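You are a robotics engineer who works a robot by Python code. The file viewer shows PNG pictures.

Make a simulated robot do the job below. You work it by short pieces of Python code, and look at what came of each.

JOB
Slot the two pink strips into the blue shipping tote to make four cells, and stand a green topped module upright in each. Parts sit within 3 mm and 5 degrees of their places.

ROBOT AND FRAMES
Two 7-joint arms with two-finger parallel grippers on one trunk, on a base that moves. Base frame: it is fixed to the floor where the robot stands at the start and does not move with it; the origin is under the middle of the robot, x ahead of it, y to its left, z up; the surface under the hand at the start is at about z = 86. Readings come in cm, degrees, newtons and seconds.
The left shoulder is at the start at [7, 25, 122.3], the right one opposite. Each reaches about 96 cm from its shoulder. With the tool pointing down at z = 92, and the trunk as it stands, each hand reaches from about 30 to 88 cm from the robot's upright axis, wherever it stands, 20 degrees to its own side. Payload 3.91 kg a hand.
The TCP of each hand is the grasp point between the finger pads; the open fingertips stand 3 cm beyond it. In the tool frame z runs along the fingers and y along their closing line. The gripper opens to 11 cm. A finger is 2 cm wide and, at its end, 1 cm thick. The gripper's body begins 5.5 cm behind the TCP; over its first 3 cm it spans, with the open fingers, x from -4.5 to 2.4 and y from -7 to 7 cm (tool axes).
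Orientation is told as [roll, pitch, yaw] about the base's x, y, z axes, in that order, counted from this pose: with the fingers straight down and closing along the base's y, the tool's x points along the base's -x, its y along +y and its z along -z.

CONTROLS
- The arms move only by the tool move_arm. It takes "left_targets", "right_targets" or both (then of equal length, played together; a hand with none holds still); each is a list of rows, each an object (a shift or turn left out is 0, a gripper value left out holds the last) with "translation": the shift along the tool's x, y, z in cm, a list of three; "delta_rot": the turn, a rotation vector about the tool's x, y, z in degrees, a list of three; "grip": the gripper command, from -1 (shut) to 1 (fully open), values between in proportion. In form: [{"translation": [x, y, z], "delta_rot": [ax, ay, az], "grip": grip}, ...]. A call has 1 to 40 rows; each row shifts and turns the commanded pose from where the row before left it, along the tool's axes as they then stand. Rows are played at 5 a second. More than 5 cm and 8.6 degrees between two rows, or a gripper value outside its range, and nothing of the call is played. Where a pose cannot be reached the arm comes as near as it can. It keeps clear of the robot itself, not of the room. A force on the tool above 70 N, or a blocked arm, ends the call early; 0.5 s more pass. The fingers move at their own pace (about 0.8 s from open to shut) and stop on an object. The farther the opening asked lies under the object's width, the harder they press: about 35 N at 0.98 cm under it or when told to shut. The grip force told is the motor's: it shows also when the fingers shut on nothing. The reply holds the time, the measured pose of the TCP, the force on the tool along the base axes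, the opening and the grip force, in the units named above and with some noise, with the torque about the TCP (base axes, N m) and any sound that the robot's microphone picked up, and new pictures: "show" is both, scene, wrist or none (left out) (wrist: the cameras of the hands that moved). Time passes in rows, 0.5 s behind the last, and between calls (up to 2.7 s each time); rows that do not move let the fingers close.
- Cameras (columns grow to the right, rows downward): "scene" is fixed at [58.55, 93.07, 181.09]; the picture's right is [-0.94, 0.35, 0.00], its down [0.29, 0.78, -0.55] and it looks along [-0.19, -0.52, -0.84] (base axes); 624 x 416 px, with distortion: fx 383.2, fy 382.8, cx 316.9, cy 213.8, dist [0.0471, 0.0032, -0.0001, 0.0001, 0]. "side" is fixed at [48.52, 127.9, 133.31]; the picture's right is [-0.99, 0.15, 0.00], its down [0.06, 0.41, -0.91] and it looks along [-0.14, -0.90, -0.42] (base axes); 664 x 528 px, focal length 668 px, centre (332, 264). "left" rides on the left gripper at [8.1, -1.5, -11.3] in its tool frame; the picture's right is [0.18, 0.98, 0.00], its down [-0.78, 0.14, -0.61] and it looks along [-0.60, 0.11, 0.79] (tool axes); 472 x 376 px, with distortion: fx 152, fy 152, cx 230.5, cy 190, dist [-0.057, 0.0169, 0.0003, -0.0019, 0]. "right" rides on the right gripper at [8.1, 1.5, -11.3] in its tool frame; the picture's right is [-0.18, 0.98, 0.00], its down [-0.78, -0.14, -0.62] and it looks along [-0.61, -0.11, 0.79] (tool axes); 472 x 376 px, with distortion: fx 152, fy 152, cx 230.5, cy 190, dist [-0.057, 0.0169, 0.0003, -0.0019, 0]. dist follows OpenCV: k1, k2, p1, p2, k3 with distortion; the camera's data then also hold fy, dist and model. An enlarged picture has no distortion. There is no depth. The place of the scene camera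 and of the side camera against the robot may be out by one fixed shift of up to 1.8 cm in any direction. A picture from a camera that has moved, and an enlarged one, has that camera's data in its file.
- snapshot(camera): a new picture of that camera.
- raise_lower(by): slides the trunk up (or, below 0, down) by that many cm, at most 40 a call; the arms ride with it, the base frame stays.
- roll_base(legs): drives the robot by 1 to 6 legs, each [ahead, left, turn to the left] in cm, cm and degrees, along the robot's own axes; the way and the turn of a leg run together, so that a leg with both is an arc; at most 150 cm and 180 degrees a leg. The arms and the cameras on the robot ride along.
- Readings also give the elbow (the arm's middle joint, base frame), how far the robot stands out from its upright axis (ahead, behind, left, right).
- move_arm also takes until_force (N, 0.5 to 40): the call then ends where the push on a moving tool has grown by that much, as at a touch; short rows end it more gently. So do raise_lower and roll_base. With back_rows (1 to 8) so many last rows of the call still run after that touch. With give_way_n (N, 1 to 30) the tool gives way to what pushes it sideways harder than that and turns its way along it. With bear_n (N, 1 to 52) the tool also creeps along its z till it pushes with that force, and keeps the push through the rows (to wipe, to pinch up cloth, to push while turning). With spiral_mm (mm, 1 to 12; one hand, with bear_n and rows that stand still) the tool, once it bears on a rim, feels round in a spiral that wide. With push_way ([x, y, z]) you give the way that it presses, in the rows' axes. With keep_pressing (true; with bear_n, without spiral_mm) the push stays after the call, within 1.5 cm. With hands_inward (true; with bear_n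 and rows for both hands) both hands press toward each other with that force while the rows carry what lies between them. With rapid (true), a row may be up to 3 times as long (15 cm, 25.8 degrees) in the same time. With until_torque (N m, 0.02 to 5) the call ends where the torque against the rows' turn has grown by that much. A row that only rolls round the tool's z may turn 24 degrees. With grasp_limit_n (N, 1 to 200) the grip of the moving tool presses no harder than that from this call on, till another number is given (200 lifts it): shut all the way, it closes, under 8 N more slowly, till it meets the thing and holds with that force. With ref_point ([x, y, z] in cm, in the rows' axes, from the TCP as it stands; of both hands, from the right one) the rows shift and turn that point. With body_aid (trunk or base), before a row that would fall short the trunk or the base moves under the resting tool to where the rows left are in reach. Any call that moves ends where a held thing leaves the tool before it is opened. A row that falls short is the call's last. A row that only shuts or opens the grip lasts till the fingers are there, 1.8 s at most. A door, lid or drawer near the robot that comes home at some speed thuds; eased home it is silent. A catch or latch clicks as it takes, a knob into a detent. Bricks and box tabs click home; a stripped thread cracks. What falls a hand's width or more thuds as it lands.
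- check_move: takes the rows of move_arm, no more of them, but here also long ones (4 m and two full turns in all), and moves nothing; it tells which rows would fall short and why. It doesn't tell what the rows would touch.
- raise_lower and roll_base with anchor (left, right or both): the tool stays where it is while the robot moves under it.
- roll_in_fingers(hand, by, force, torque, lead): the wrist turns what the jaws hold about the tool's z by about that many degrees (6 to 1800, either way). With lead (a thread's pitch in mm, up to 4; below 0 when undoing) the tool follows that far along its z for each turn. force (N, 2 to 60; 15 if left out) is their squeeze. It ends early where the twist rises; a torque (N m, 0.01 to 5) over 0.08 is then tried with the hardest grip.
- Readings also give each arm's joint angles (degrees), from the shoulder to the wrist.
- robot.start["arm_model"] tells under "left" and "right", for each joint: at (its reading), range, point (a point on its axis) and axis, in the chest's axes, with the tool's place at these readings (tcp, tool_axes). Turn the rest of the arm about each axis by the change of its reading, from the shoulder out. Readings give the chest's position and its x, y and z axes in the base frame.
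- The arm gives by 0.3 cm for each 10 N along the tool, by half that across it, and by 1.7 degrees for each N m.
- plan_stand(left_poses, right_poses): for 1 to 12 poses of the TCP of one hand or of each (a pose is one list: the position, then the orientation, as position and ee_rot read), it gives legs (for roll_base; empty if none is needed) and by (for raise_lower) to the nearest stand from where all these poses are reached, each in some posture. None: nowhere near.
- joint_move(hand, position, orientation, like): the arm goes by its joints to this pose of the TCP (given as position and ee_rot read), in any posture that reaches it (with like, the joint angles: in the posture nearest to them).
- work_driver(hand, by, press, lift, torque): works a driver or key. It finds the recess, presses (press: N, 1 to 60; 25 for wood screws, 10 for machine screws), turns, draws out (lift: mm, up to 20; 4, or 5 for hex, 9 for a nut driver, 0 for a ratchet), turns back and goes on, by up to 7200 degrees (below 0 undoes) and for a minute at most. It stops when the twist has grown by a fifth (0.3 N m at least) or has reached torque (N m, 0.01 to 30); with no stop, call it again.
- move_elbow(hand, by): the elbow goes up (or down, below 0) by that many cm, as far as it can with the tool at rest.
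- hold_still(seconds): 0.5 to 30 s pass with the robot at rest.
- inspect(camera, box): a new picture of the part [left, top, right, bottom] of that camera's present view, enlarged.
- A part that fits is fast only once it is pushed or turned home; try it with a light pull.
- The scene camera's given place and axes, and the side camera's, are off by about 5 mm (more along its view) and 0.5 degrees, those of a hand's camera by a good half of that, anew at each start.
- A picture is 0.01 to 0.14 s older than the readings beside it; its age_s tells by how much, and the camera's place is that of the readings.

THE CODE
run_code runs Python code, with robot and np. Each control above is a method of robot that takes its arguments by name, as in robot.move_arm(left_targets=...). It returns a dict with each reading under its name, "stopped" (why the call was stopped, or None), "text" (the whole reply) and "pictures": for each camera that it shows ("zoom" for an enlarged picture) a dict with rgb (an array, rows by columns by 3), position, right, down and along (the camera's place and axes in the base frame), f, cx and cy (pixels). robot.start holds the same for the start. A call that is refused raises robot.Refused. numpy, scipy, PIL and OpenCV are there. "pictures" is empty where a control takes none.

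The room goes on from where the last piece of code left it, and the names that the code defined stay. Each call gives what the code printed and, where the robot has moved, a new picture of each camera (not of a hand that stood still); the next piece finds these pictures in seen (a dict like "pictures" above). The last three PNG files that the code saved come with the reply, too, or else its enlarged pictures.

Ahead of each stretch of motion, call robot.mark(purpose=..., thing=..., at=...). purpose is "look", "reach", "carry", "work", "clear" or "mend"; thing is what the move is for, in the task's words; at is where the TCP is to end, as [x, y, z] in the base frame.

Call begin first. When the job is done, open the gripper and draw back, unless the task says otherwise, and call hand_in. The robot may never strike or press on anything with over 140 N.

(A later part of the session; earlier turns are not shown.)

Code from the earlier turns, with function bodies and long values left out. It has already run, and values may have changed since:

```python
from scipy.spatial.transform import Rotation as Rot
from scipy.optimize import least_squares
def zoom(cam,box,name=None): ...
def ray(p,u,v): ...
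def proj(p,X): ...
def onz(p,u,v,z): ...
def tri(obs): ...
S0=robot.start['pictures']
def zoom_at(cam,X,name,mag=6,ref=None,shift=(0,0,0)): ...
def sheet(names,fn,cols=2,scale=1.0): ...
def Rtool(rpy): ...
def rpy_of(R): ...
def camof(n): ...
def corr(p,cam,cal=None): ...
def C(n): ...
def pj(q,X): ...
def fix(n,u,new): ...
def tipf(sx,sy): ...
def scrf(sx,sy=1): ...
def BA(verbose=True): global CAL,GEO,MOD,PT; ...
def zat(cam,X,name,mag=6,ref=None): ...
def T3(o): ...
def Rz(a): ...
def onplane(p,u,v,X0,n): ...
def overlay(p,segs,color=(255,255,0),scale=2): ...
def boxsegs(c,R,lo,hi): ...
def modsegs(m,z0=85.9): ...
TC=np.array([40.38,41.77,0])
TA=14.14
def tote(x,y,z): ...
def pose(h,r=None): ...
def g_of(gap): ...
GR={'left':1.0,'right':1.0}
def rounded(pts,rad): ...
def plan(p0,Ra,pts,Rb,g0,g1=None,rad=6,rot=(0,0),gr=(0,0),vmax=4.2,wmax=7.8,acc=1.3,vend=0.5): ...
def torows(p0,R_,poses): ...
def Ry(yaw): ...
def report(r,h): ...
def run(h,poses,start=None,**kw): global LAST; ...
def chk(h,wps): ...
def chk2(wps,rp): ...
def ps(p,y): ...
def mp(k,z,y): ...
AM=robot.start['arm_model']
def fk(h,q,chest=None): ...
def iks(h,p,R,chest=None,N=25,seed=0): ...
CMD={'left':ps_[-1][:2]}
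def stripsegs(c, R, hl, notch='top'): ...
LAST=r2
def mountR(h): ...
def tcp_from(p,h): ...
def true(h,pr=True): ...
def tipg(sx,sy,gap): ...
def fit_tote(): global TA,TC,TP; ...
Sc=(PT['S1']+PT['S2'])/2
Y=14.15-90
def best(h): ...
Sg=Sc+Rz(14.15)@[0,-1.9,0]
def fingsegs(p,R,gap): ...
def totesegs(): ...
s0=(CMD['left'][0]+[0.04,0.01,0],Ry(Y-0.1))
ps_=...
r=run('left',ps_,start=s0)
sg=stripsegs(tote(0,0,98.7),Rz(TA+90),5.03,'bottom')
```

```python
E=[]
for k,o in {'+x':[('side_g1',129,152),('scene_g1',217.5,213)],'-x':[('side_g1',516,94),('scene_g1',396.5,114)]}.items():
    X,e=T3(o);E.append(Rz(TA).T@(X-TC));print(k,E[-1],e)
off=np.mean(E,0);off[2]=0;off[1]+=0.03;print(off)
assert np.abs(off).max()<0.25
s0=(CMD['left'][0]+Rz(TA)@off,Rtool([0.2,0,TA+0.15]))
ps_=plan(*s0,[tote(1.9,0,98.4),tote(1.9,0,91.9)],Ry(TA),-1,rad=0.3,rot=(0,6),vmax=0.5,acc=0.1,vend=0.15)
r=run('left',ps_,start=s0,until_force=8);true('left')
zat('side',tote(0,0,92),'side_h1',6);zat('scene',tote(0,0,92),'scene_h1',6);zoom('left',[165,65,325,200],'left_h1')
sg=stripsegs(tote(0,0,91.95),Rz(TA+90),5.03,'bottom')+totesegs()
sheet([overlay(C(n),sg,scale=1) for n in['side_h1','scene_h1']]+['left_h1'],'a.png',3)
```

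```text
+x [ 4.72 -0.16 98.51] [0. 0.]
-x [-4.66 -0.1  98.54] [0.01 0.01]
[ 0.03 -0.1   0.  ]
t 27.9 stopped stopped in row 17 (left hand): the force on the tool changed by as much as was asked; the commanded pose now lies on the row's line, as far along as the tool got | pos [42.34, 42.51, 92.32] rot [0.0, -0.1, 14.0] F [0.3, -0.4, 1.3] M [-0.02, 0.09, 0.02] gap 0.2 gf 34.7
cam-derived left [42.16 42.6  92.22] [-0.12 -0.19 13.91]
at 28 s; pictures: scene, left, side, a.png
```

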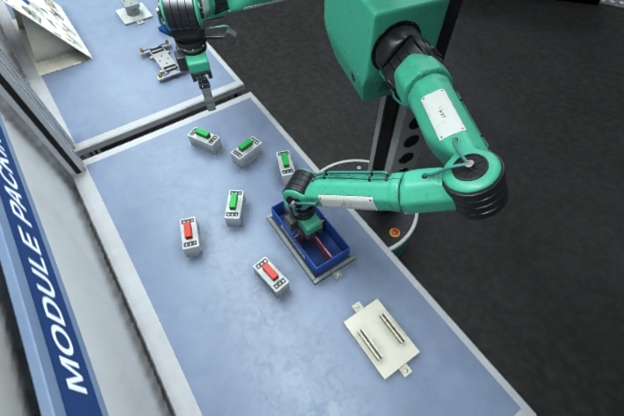

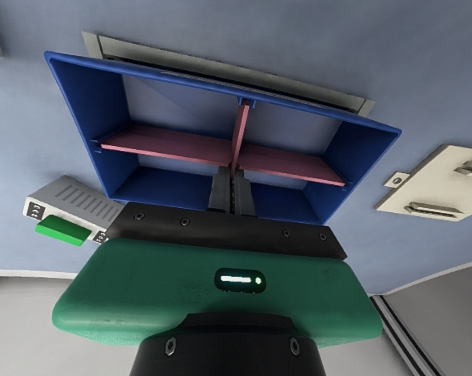

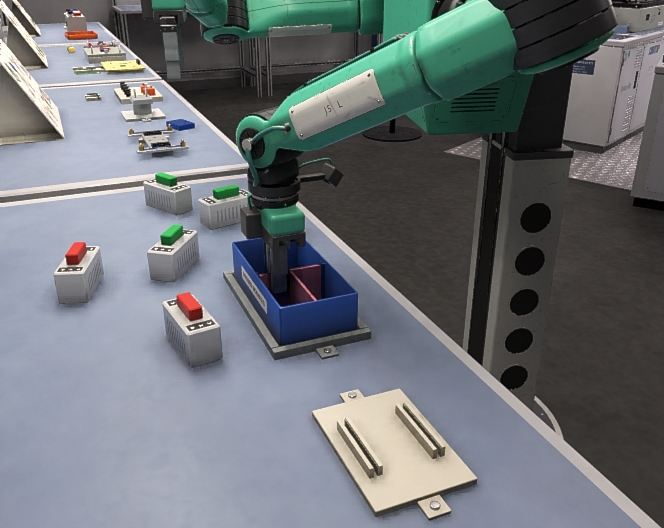

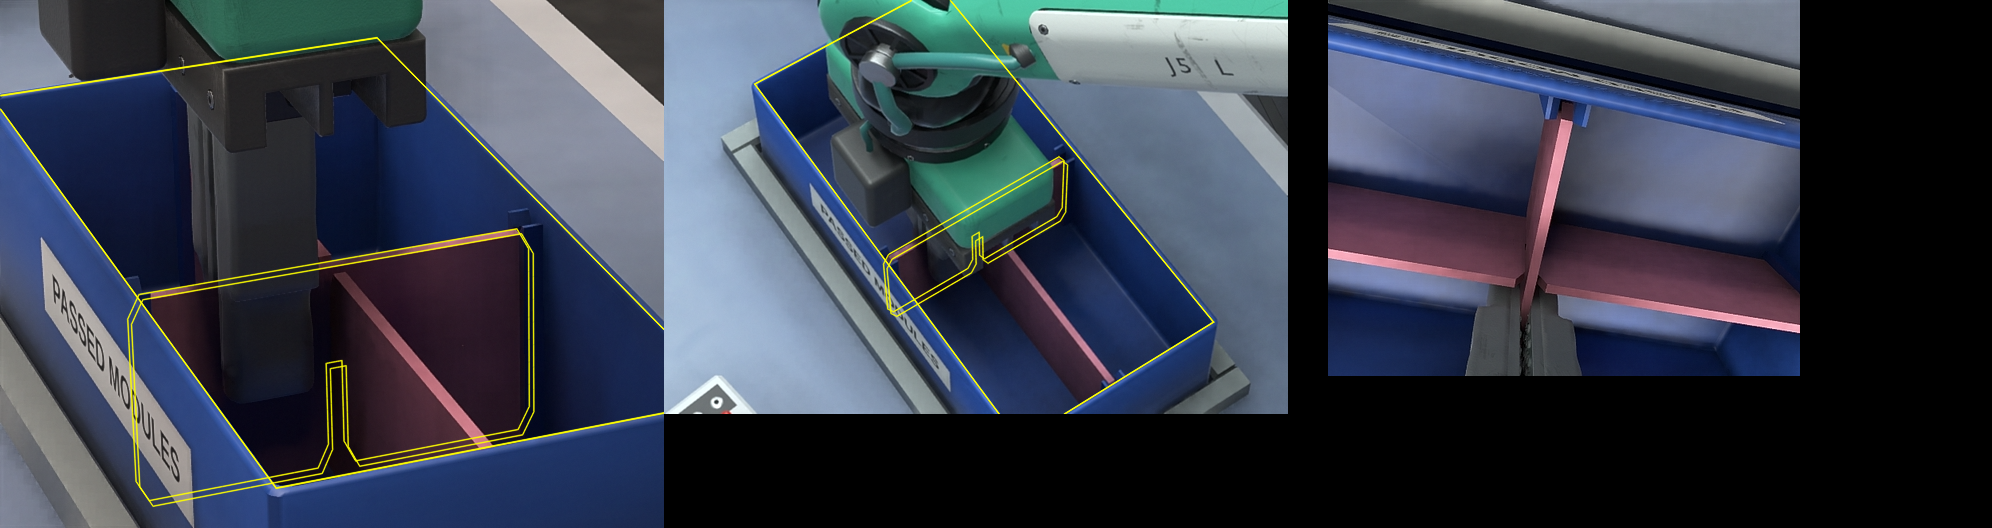

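```python
q=corr(S0['scene'],'scene')
for uv in[(251,93),(400,262),(535,415)]:print('edge',Rz(TA).T@onz(q,*uv,86.05))
for uv in[(76,172),(176,415)]:print('far edge',Rz(TA).T@onz(q,*uv,86.05))
def track(h,q0,wps,chest):
    rg=np.array(AM[h]['range']);q=np.clip(q0,rg[:,0]+.01,rg[:,1]-.01)
    for p,y in wps:
        R=Ry(y);qq=q.copy()
        def f(x):
            a,b,J=fk(h,x,chest);return np.r_[a-p,20*Rot.from_matrix(b.T@R).as_rotvec(),0.002*(x-qq),0.02*(J[3][2]-121)]
        s=least_squares(f,q,bounds=(rg[:,0],rg[:,1]));q=s.x
        print(np.array(p).round(0),round(y),q.round(0),'err',round(np.linalg.norm(s.fun[:6]),2),fk(h,q,chest)[2][3].round(0))
for s_,hd in[(28,TA)]:
    b=Rz(TA)@[0,s_,122.3]
    track('right',np.array(LAST['right_joint angles']),[([*MOD['G4'][:2],94.1],68.4),(tote(2.6,5.6,104),TA+90),([*MOD['G3'][:2],94.1],83.8),(tote(-2.6,5.6,94.5),TA+90),([*MOD['G2'][:2],94.1],28.4),(tote(-2.6,-5.6,94.5),TA+90),([*MOD['G1'][:2],94.1],132.7)],(b,Rz(hd)))
zoom('scene',[300,100,624,416],'scene_floor');zoom('side',[420,230,664,528],'side_floor')
```

```text
edge [ 32.86 -33.58  86.05]
edge [32.71 50.84 86.05]
edge [32.83 94.95 86.05]
far edge [ 96.71 -30.32  86.05]
far edge [97.87 51.31 86.05]
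[58. 26. 94.] 68 [ 86.  34. -98.  90.  87. -80.   3.] err 0.0 [ 44.  -8. 120.]
[ 42.  48. 104.] 104 [ 88.   7. -87.  92.  89. -93.  -5.] err 0.0 [ 45.  11. 121.]
[39. 16. 94.] 84 [  87.   54. -103.  129.   79.  -79.    7.] err 0.0 [ 38. -20. 121.]
[36. 47. 94.] 104 [  88.    7. -101.   99.   87.  -79.    3.] err 0.0 [ 45.  11. 121.]
[49.  6. 94.] 28 [  88.   66. -102.  116.   83.  -78.   37.] err 0.0 [ 32. -26. 121.]
[39. 36. 94.] 104 [  88.   23. -102.  111.   84.  -79.   -1.] err 0.0 [ 46.   0. 121.]
[61. -3. 94.] 133 [  88.   65. -101.   92.   88.  -77.  -91.] err 0.0 [ 32. -26. 121.]
at 28 s; pictures: 130_zoom.png, 131_zoom.png
```

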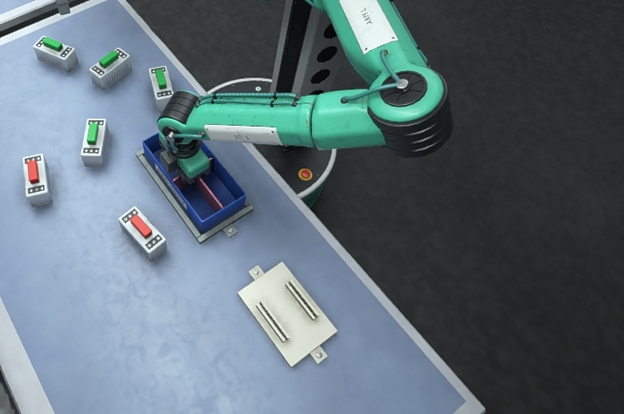

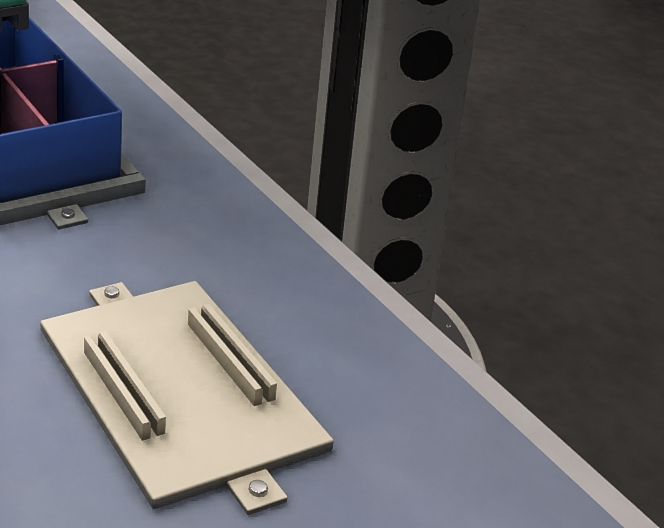

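```python
s0=(best('left')[0],Ry(TA))
robot.mark(purpose='clear',thing='short pink strip',at=tote(1.9,6,109).tolist())
ps_=[(s0[0],s0[1],g_of(2.6))]*2+plan(*s0,[s0[0]+[0,0,11],tote(1.9,6,109)],Ry(TA),g_of(2.6),1,rad=[(4,8)],gr=(6,0),vmax=3.5,acc=1.0,vend=0.4)
r=run('left',ps_,start=s0);CMD['left']=ps_[-1][:2]
robot.mark(purpose='reach',thing='green topped module',at=[*MOD['G4'][:2],94.2])
r=robot.roll_base(legs=[[-4.5,27.7,14.1]]);LAST=r;print(r['text'])
true('right')
```

```text
t 30.8 stopped None | pos [40.67, 47.9, 109.02] rot [0.0, -0.2, 13.9] F [0.3, 0.6, -0.3] M [-0.02, -0.02, 0.0] gap 10.97 gf 0.0
time: 33.2
left_position: [19.96, 83.44, 108.76]
left_ee_rot: [-0.1, -0.2, 27.9]
left_contact_force: [0.7, -0.6, 0.0]
left_moment: [-0.05, 0.0, -0.05]
left_finger_gap: 10.97
left_grip_force: 0.0
left_joint angles: [-23.2, 87.4, 34.0, 122.5, 93.6, -100.2, 45.5]
left_elbow: [-15.31, 91.9, 121.17]
right_position: [44.86, 47.28, 116.72]
right_ee_rot: [-0.3, 0.1, 14.0]
right_contact_force: [-0.3, 0.2, 0.0]
right_moment: [0.02, -0.02, 0.01]
right_finger_gap: 10.99
right_grip_force: 0.1
right_joint angles: [86.0, 3.9, -63.9, 84.9, 83.0, -115.2, 78.5]
right_elbow: [43.79, 13.38, 120.51]
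trunk travel left (down, up): [-66.0, 28.0]
robot x, y, heading: [-7.55, 26.57, 14.2]
stands out: [60.7, 29.0, 72.7, 33.1]
chest position: [-7.52, 27.39, 122.48]
chest axes: [[0.9702, 0.2424, -0.0031], [-0.2424, 0.9702, -0.003], [0.0023, 0.0037, 1.0]]
cam-derived right [ 44.85  47.25 116.95] [-0.23  0.06 13.94]
at 33 s; pictures: scene, right, left, side
```

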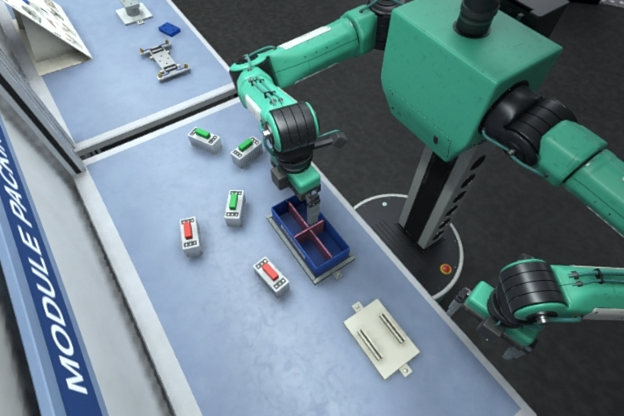

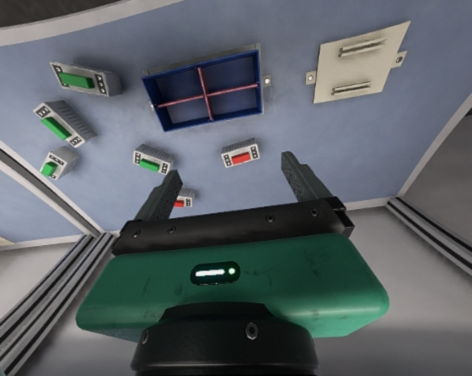

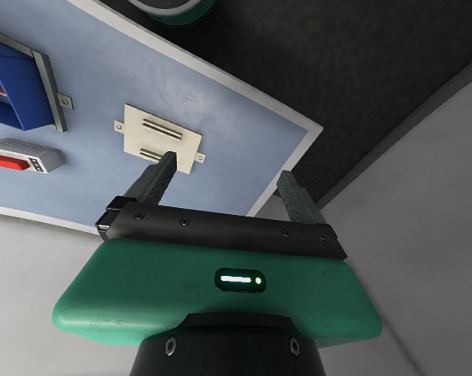

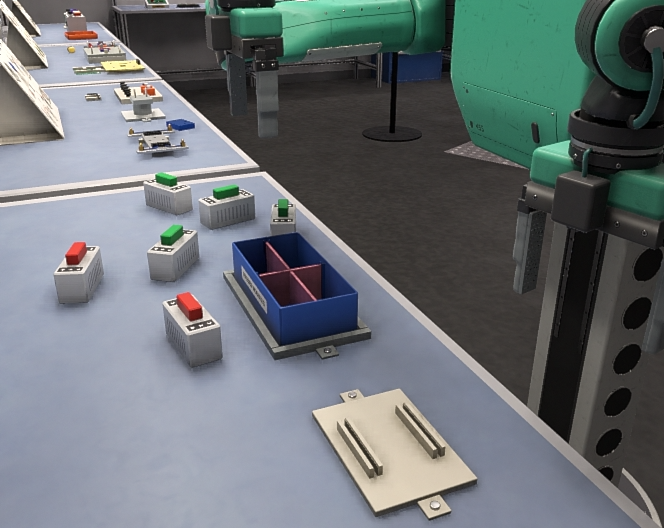

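```python
def modsegs(m,z0=86.1):
    c=[m[0],m[1],z0];R=Rz(m[2])
    return boxsegs(c,R,[-4.8,-2.15,0],[4.8,2.15,4.95])+boxsegs(c,R,[-2.3,-.9,4.95],[2.3,.9,6.75])
zoom('right',[135,50,280,140],'right_i1');zoom('right',[125,130,205,195],'right_i2');zoom('side',[195,50,306,138],'side_i1');zat('scene',[44,50,114],'scene_i1',6)
sg=stripsegs(tote(0,0,91.95),Rz(TA+90),5.03,'bottom')+stripsegs(tote(0,0,91.95),Rz(TA),11.02)+totesegs()+modsegs(MOD['G4'])+fingsegs(*best('right'),10.99)
sheet([overlay(C(n),sg,scale=1.4) for n in['right_i1','right_i2','side_i1','scene_i1']],'a.png',2)
sheet([overlay(C(n),modsegs(MOD[n[-2:]]),scale=1.4) for n in['side_G2','side_G4','side_R1','side_R2']],'b.png')
Y2=TA+90
w=[]
for k,c_ in [('G4',(2.6,5.6)),('G3',(-2.6,5.6))]:
    m=MOD[k];w+=[([m[0],m[1],100],m[2]),([m[0],m[1],94.1],m[2]),([m[0],m[1],104],m[2]),(tote(*c_,104),Y2),(tote(*c_,94.5),Y2),(tote(*c_,102),Y2)]
chk('right',w)
w=[]
for k,c_ in [('G2',(-2.6,-5.6)),('G1',(2.6,-5.6))]:
    m=MOD[k];w+=[([m[0],m[1],100],m[2]),([m[0],m[1],94.1],m[2]),([m[0],m[1],104],m[2]),(tote(*c_,104),Y2),(tote(*c_,94.5),Y2),(tote(*c_,102),Y2)]
chk('right',w)
```

```text
every row is in reach
every row is in reach
at 33 s; pictures: scene, side, a.png, b.png
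```

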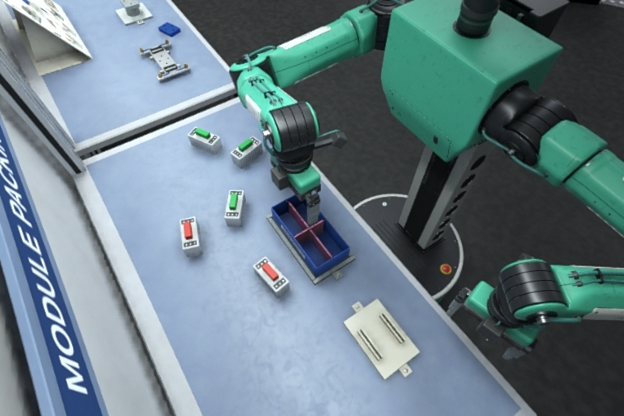

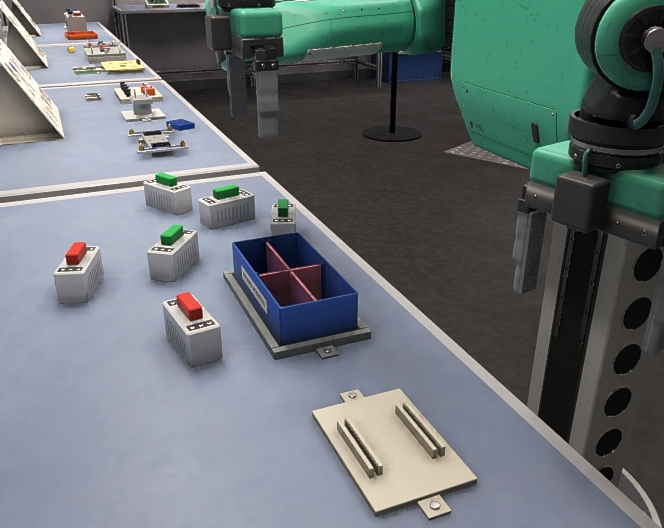

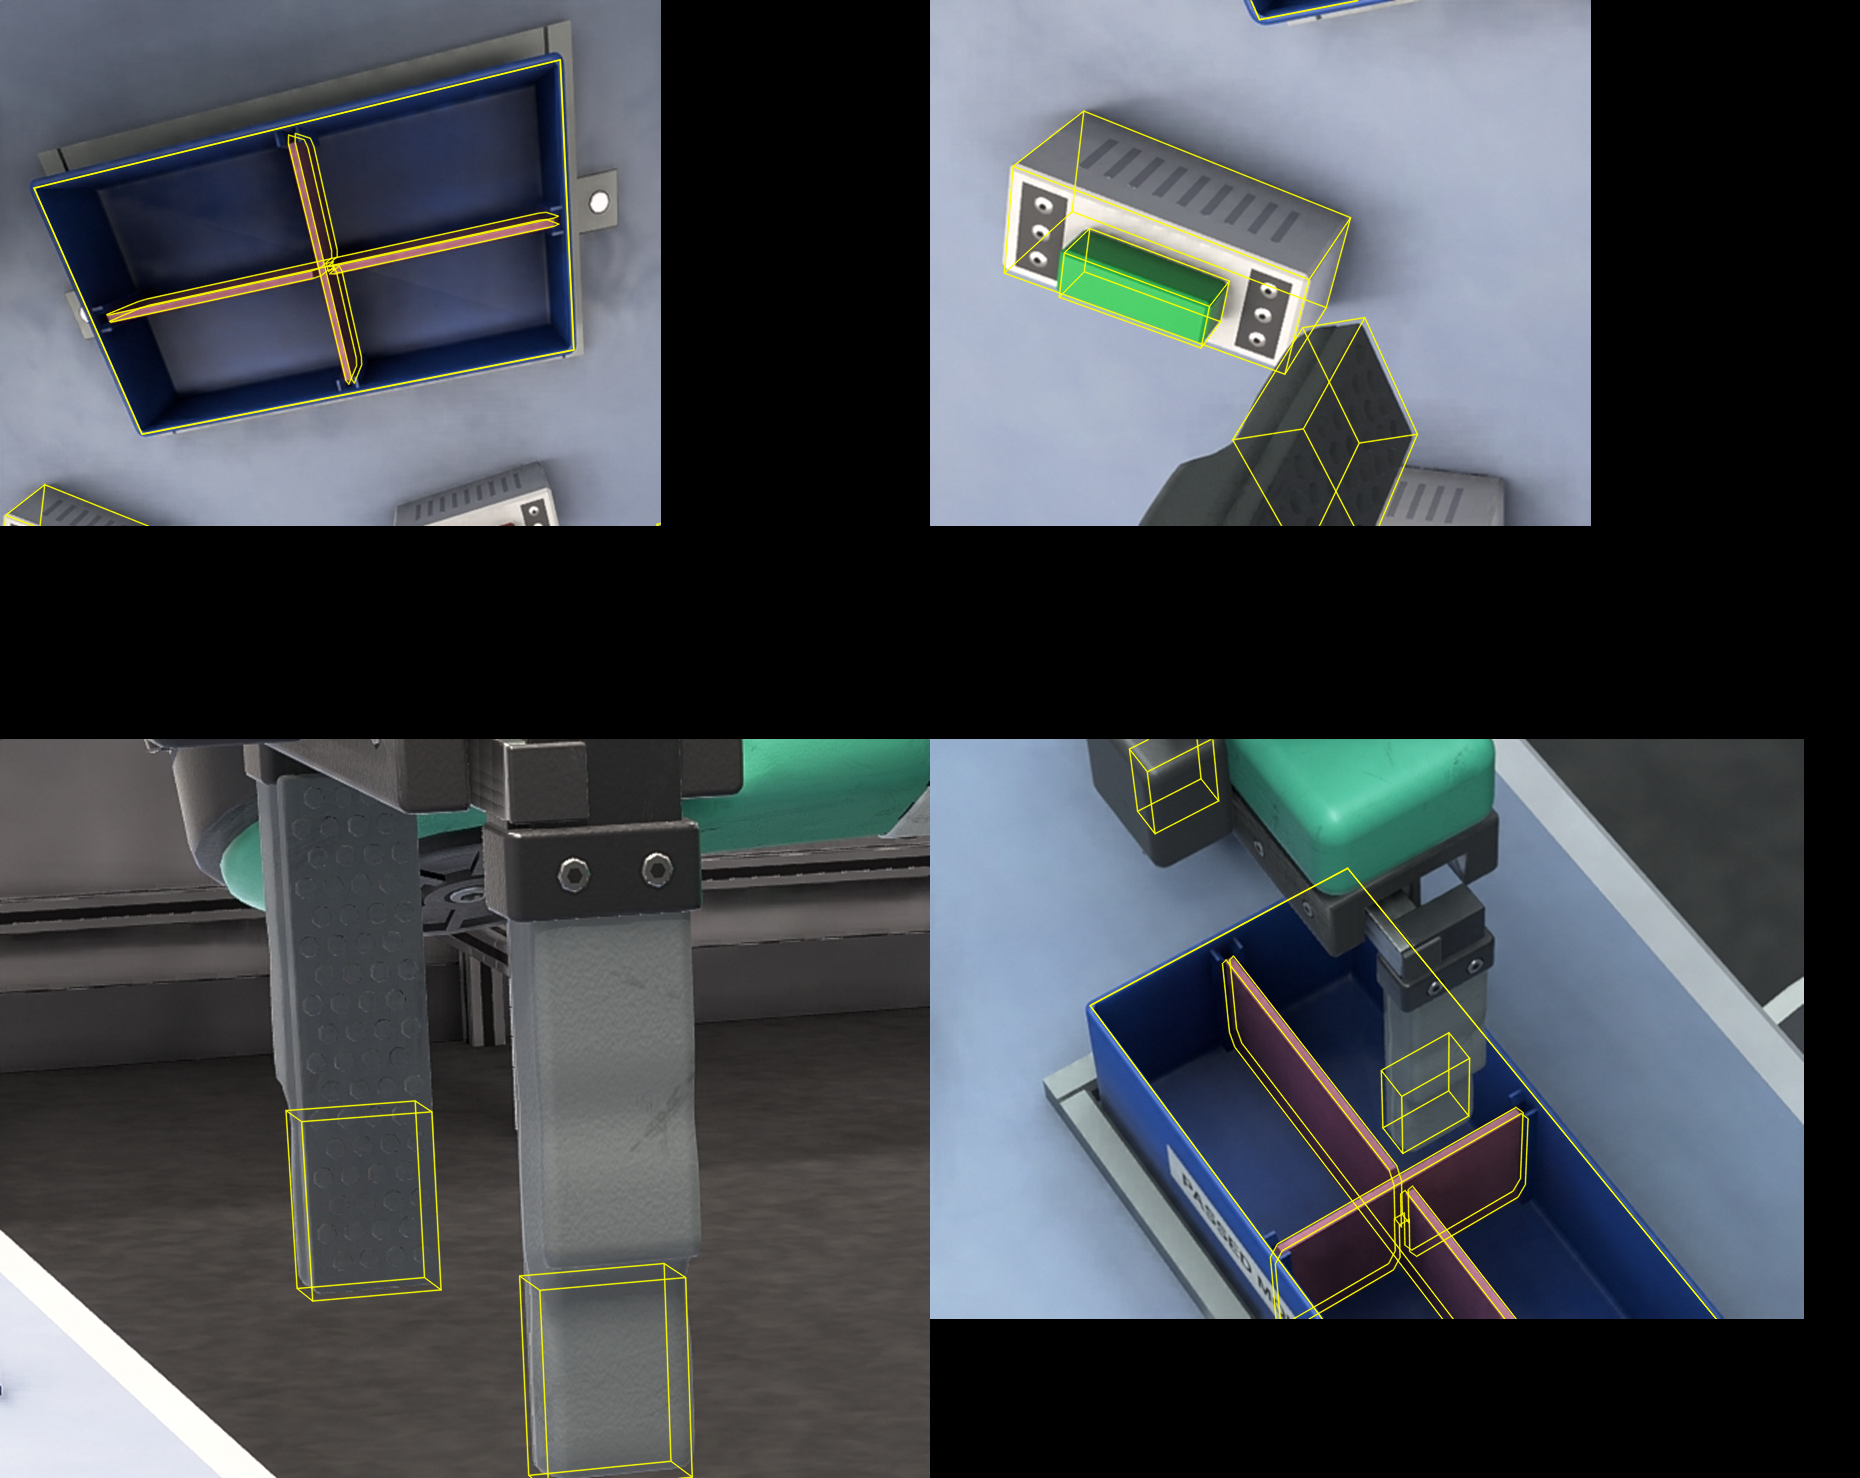

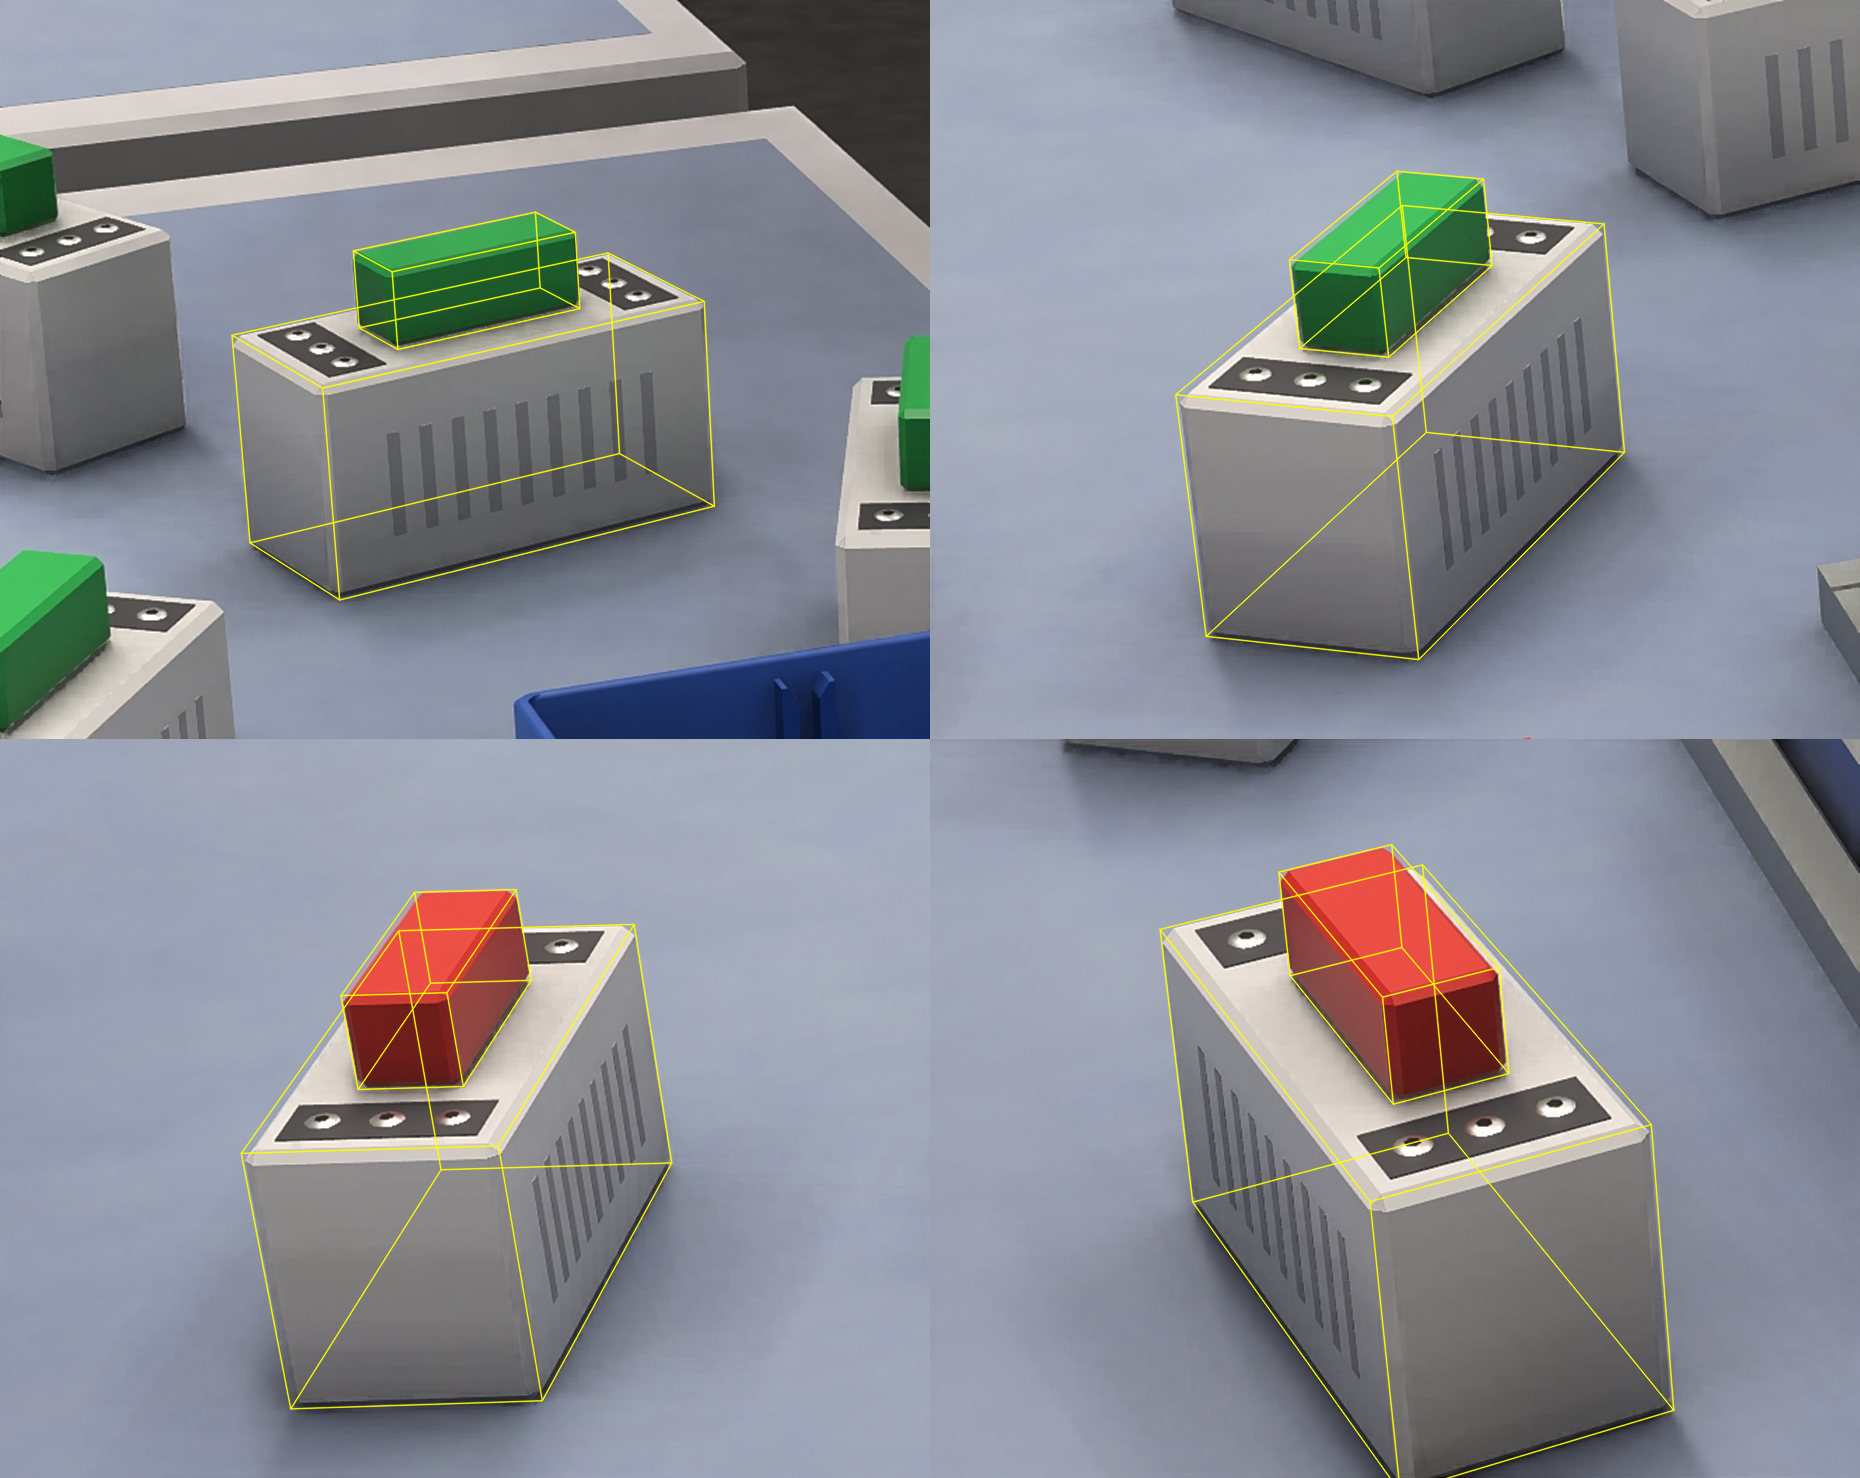

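```python
ZG=94.3;ZC=104.0
def pick(k,s0,via=None,rot=(0,3),gr=(0,4),rad=None):
    m=MOD[k]
    robot.mark(purpose='reach',thing='green topped module',at=[float(m[0]),float(m[1]),ZG])
    pts=(via or [])+[[m[0],m[1],101],[m[0],m[1],ZG]]
    ps_=plan(*s0,pts,Ry(m[2]),GR['right'],g_of(4.0),rad=rad,rot=rot,gr=gr,vmax=4,acc=0.9,vend=0.25)
    r=run('right',ps_,start=s0);CMD['right']=ps_[-1][:2]
    b=best('right');e=b[0]-CMD['right'][0];print('err',e,rpy_of(b[1]))
    if r['stopped'] or np.abs(e).max()>0.28: print('not closing');return False
    r=run('right',[(*CMD['right'],-1)]*2,start=CMD['right']);print('at grasp',best('right')[0]-CMD['right'][0]);return True
pick('G4',best('right'),rad=[(12,4)])
zat('side',[*MOD['G4'][:2],91],'side_j1',6);zoom('right',[170,85,300,215],'right_j1')
sheet([overlay(C(n),modsegs(MOD['G4'])+fingsegs(*CMD['right'],1.7),scale=1.4) for n in['side_j1','right_j1']],'a.png')
```

```text
t 36.7 stopped None | pos [57.6, 26.12, 94.56] rot [0.1, -0.2, 68.5] F [-0.2, -0.7, -0.6] M [0.02, 0.02, -0.02] gap 4.08 gf 0.0
err [-0.06 -0.1   0.24] [ 0.05 -0.26 68.5 ]
t 37.7 stopped None | pos [57.7, 26.13, 94.47] rot [0.2, -0.1, 68.5] F [0.2, -0.3, -0.4] M [-0.02, -0.02, 0.02] gap 1.72 gf 34.6
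    left_mean force: [-0.28, -0.32, -0.05]
    right_mean force: [0.15, -0.42, 0.06]
at grasp [ 0.02 -0.09  0.13]
at 38 s; pictures: scene, right, side, a.png
```

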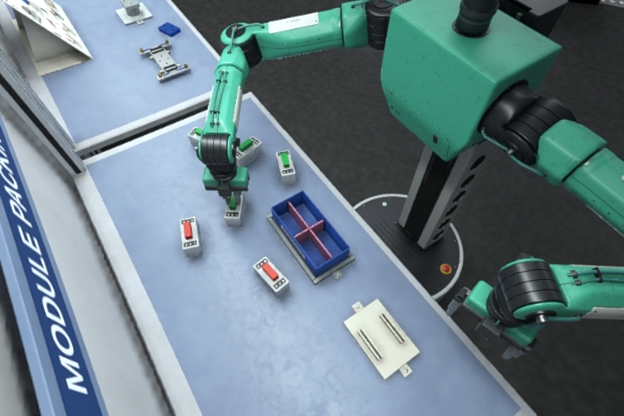

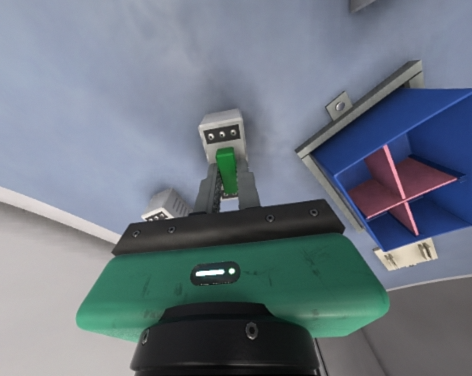

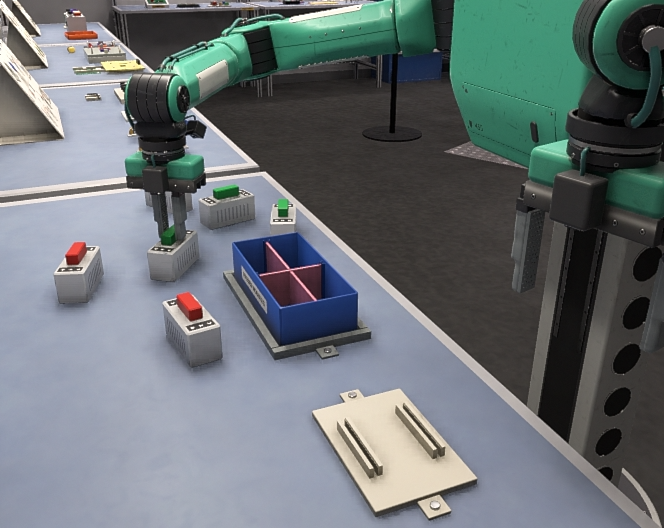

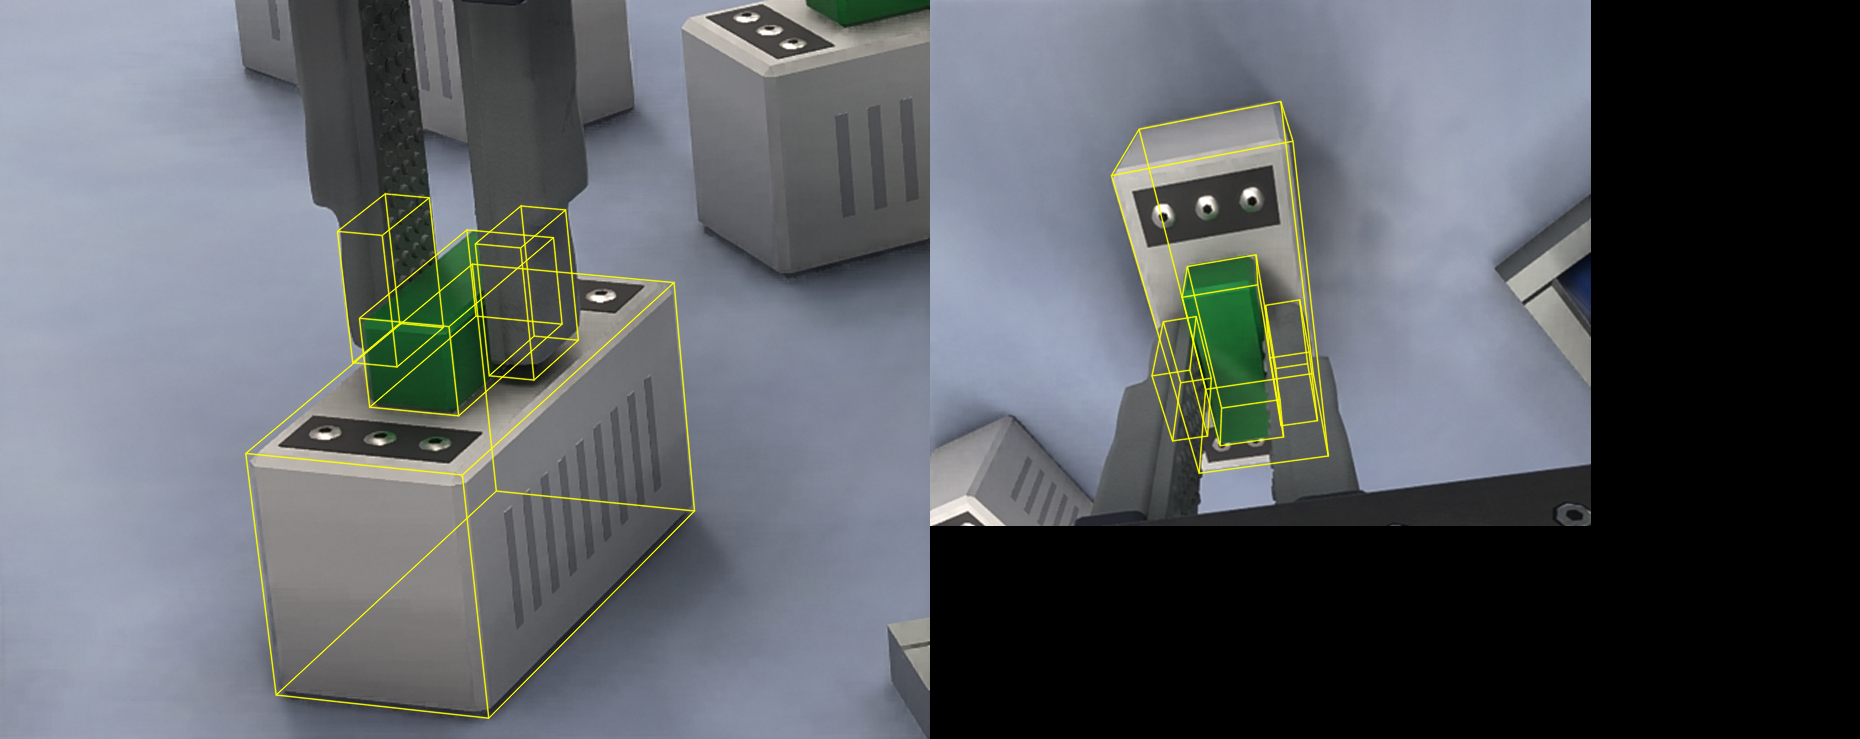

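```python
CX,CY=2.615,5.62
CELL={'G4':(CX,CY),'G3':(-CX,CY),'G2':(-CX,-CY),'G1':(CX,-CY)}
ZH=101.5
def carry(k,r1=(6,5),rot=(3,2)):
    c=CELL[k];s0=CMD['right']
    robot.mark(purpose='carry',thing='green topped module',at=tote(*c,ZG+0.4).tolist())
    ps_=plan(*s0,[[s0[0][0],s0[0][1],ZC],tote(*c,ZC),tote(*c,ZH)],Ry(Y2),-1,rad=[r1,(5,2.2)],rot=rot,vmax=3.6,acc=0.8,vend=0.3)
    r=run('right',ps_,start=s0);CMD['right']=ps_[-1][:2]
    b=best('right');print('err (tote axes)',Rz(TA).T@(b[0]-CMD['right'][0]),rpy_of(b[1]))
    zat('side',tote(*c,95),'side_k',6);zat('scene',tote(*c,95),'scene_k',6);zoom('right',[170,85,300,215],'right_k')
    sg=modsegs([*tote(*c,0)[:2],Y2],86.1+ZH-ZG)
    sheet([overlay(C(n),sg,scale=1) for n in['side_k','scene_k','right_k']]+['side_k','scene_k','right_k'],'a.png',3)
    for n in['side_k','scene_k']:print(n,proj(C(n),[tote(c[0]+j*1.1,c[1]+3.708,GEO['mz']+ZH-ZG) for j in(1,0,-1)]).ravel())
carry('G4')
```

```text
t 41.0 stopped None | pos [41.46, 47.78, 101.63] rot [0.0, -0.3, 104.1] F [-0.6, 0.6, -1.4] M [-0.01, 0.01, -0.03] gap 1.72 gf 35.0
err (tote axes) [-0.09 -0.18  0.15] [  0.01  -0.32 104.11]
side_k [336.32 199.71 386.45 191.34 436.11 183.04]
scene_k [336.37 246.9  358.19 233.85 379.85 220.9 ]
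at 41 s; pictures: scene, right, side, a.png
```

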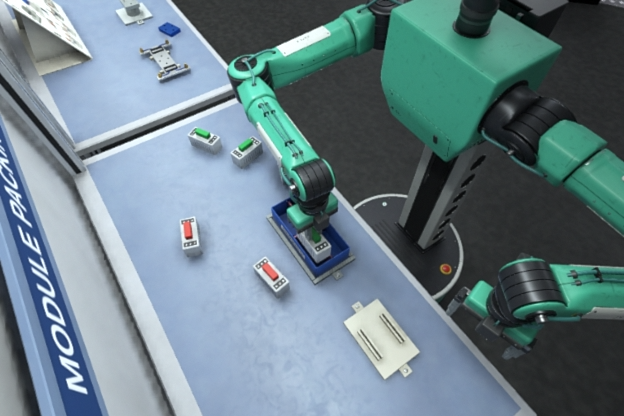

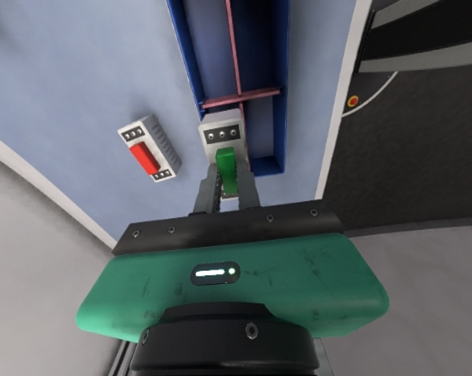

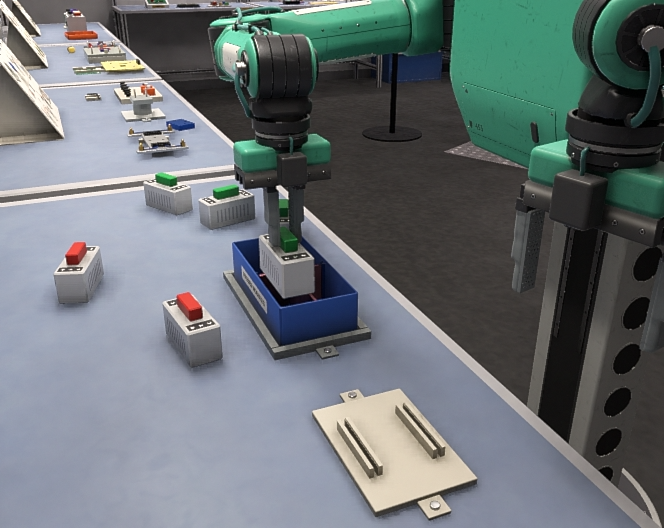

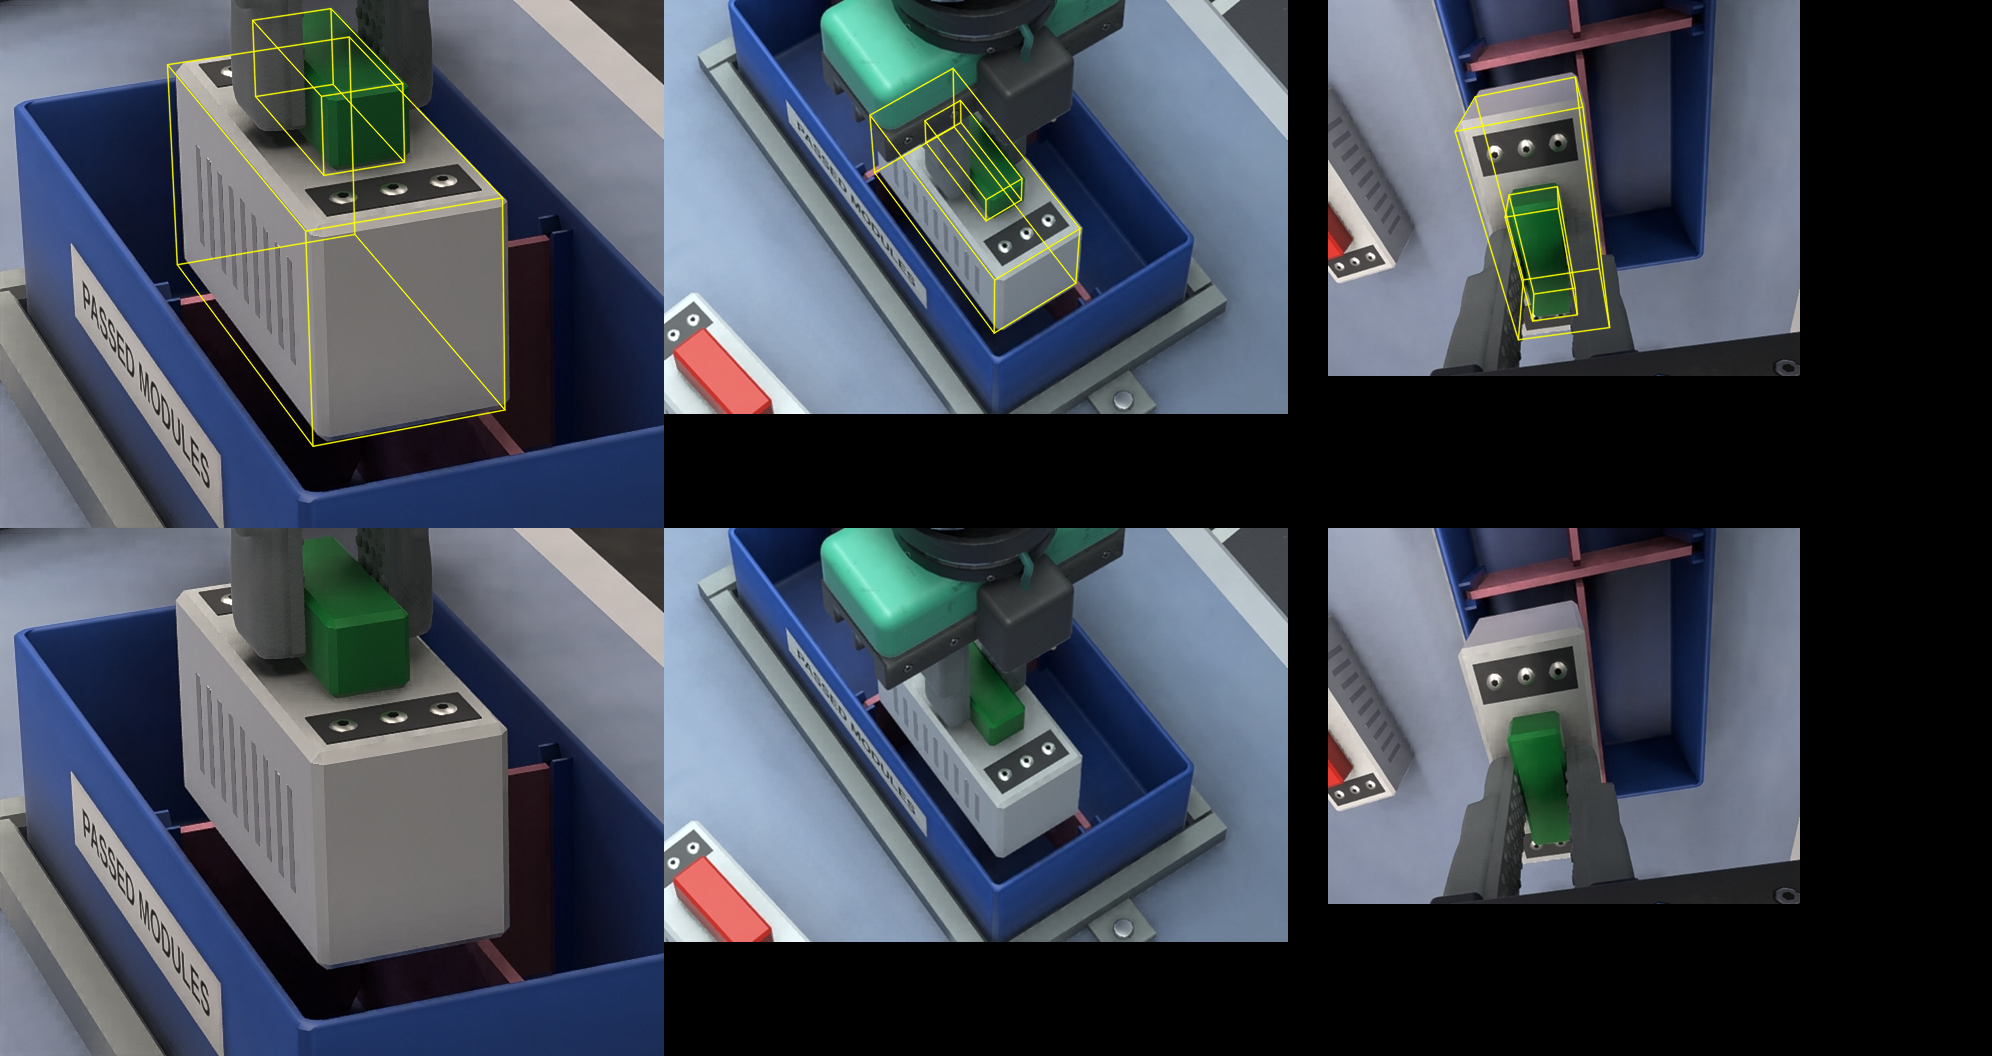

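```python
def modoff(k,sd,sc,ns='side_k',nc='scene_k'):
    E=np.array([Rz(TA).T@(T3([(ns,*a),(nc,*b)])[0]-TC) for a,b in zip(sd,sc)])
    off=E.mean(0)-[CELL[k][0],CELL[k][1]+3.708,0];print('offset from cell middle, screw z',off);return off
def lower(k,off):
    assert np.abs(off[:2]).max()<0.45
    c=CELL[k];b=best('right');e=rpy_of(b[1])
    s0=(CMD['right'][0]+Rz(TA)@[off[0],off[1],0],Rtool([e[0]*.6,e[1]*.6,Y2+(e[2]-Y2)*.6]))
    dz=off[2]-(GEO['mz']+0.42)
    zt=ZH-dz-0.3
    ps_=plan(*s0,[tote(*c,ZH-0.45),tote(*c,zt)],Ry(Y2),-1,rad=0.25,rot=(0,6),vmax=0.5,acc=0.1,vend=0.12)
    r=run('right',ps_,start=s0,until_force=4)
    b=best('right');print(len(ps_),'rows; at',Rz(TA).T@(b[0]-TC),rpy_of(b[1]))
    zat('side',tote(*c,92),'side_k',6);zat('scene',tote(*c,92),'scene_k',6);zoom('right',[170,85,300,215],'right_k')
    sg=modsegs([*tote(*c,0)[:2],Y2],86.52)
    sheet([overlay(C(n),sg,scale=1) for n in['side_k','scene_k','right_k']]+['side_k','scene_k','right_k'],'a.png',3)
    for n in['side_k','scene_k']:print(n,proj(C(n),[tote(c[0]+j*1.1,c[1]+3.708,GEO['mz']+.42) for j in(1,0,-1)]).ravel())
off=modoff('G4',[(343,197),(394,189),(443,181)],[(340.5,246),(363,233),(384,220)])
lower('G4',off)
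```

```text
offset from cell middle, screw z [-0.14  0.1  98.38]
t 45.1 stopped stopped in row 18 (right hand): the force on the tool changed by as much as was asked; the commanded pose now lies on the row's line, as far along as the tool got | pos [41.59, 47.83, 94.85] rot [0.0, -0.2, 104.1] F [0.0, -0.9, -0.1] M [-0.03, 0.06, 0.02] gap 1.72 gf 34.9
18 rows; at [ 2.66  5.53 94.91] [  0.02  -0.13 104.09]
side_k [342.05 368.15 390.33 358.78 438.18 349.49]
scene_k [335.72 288.54 356.63 275.79 377.39 263.12]
at 45 s; pictures: scene, right, side, a.png
```

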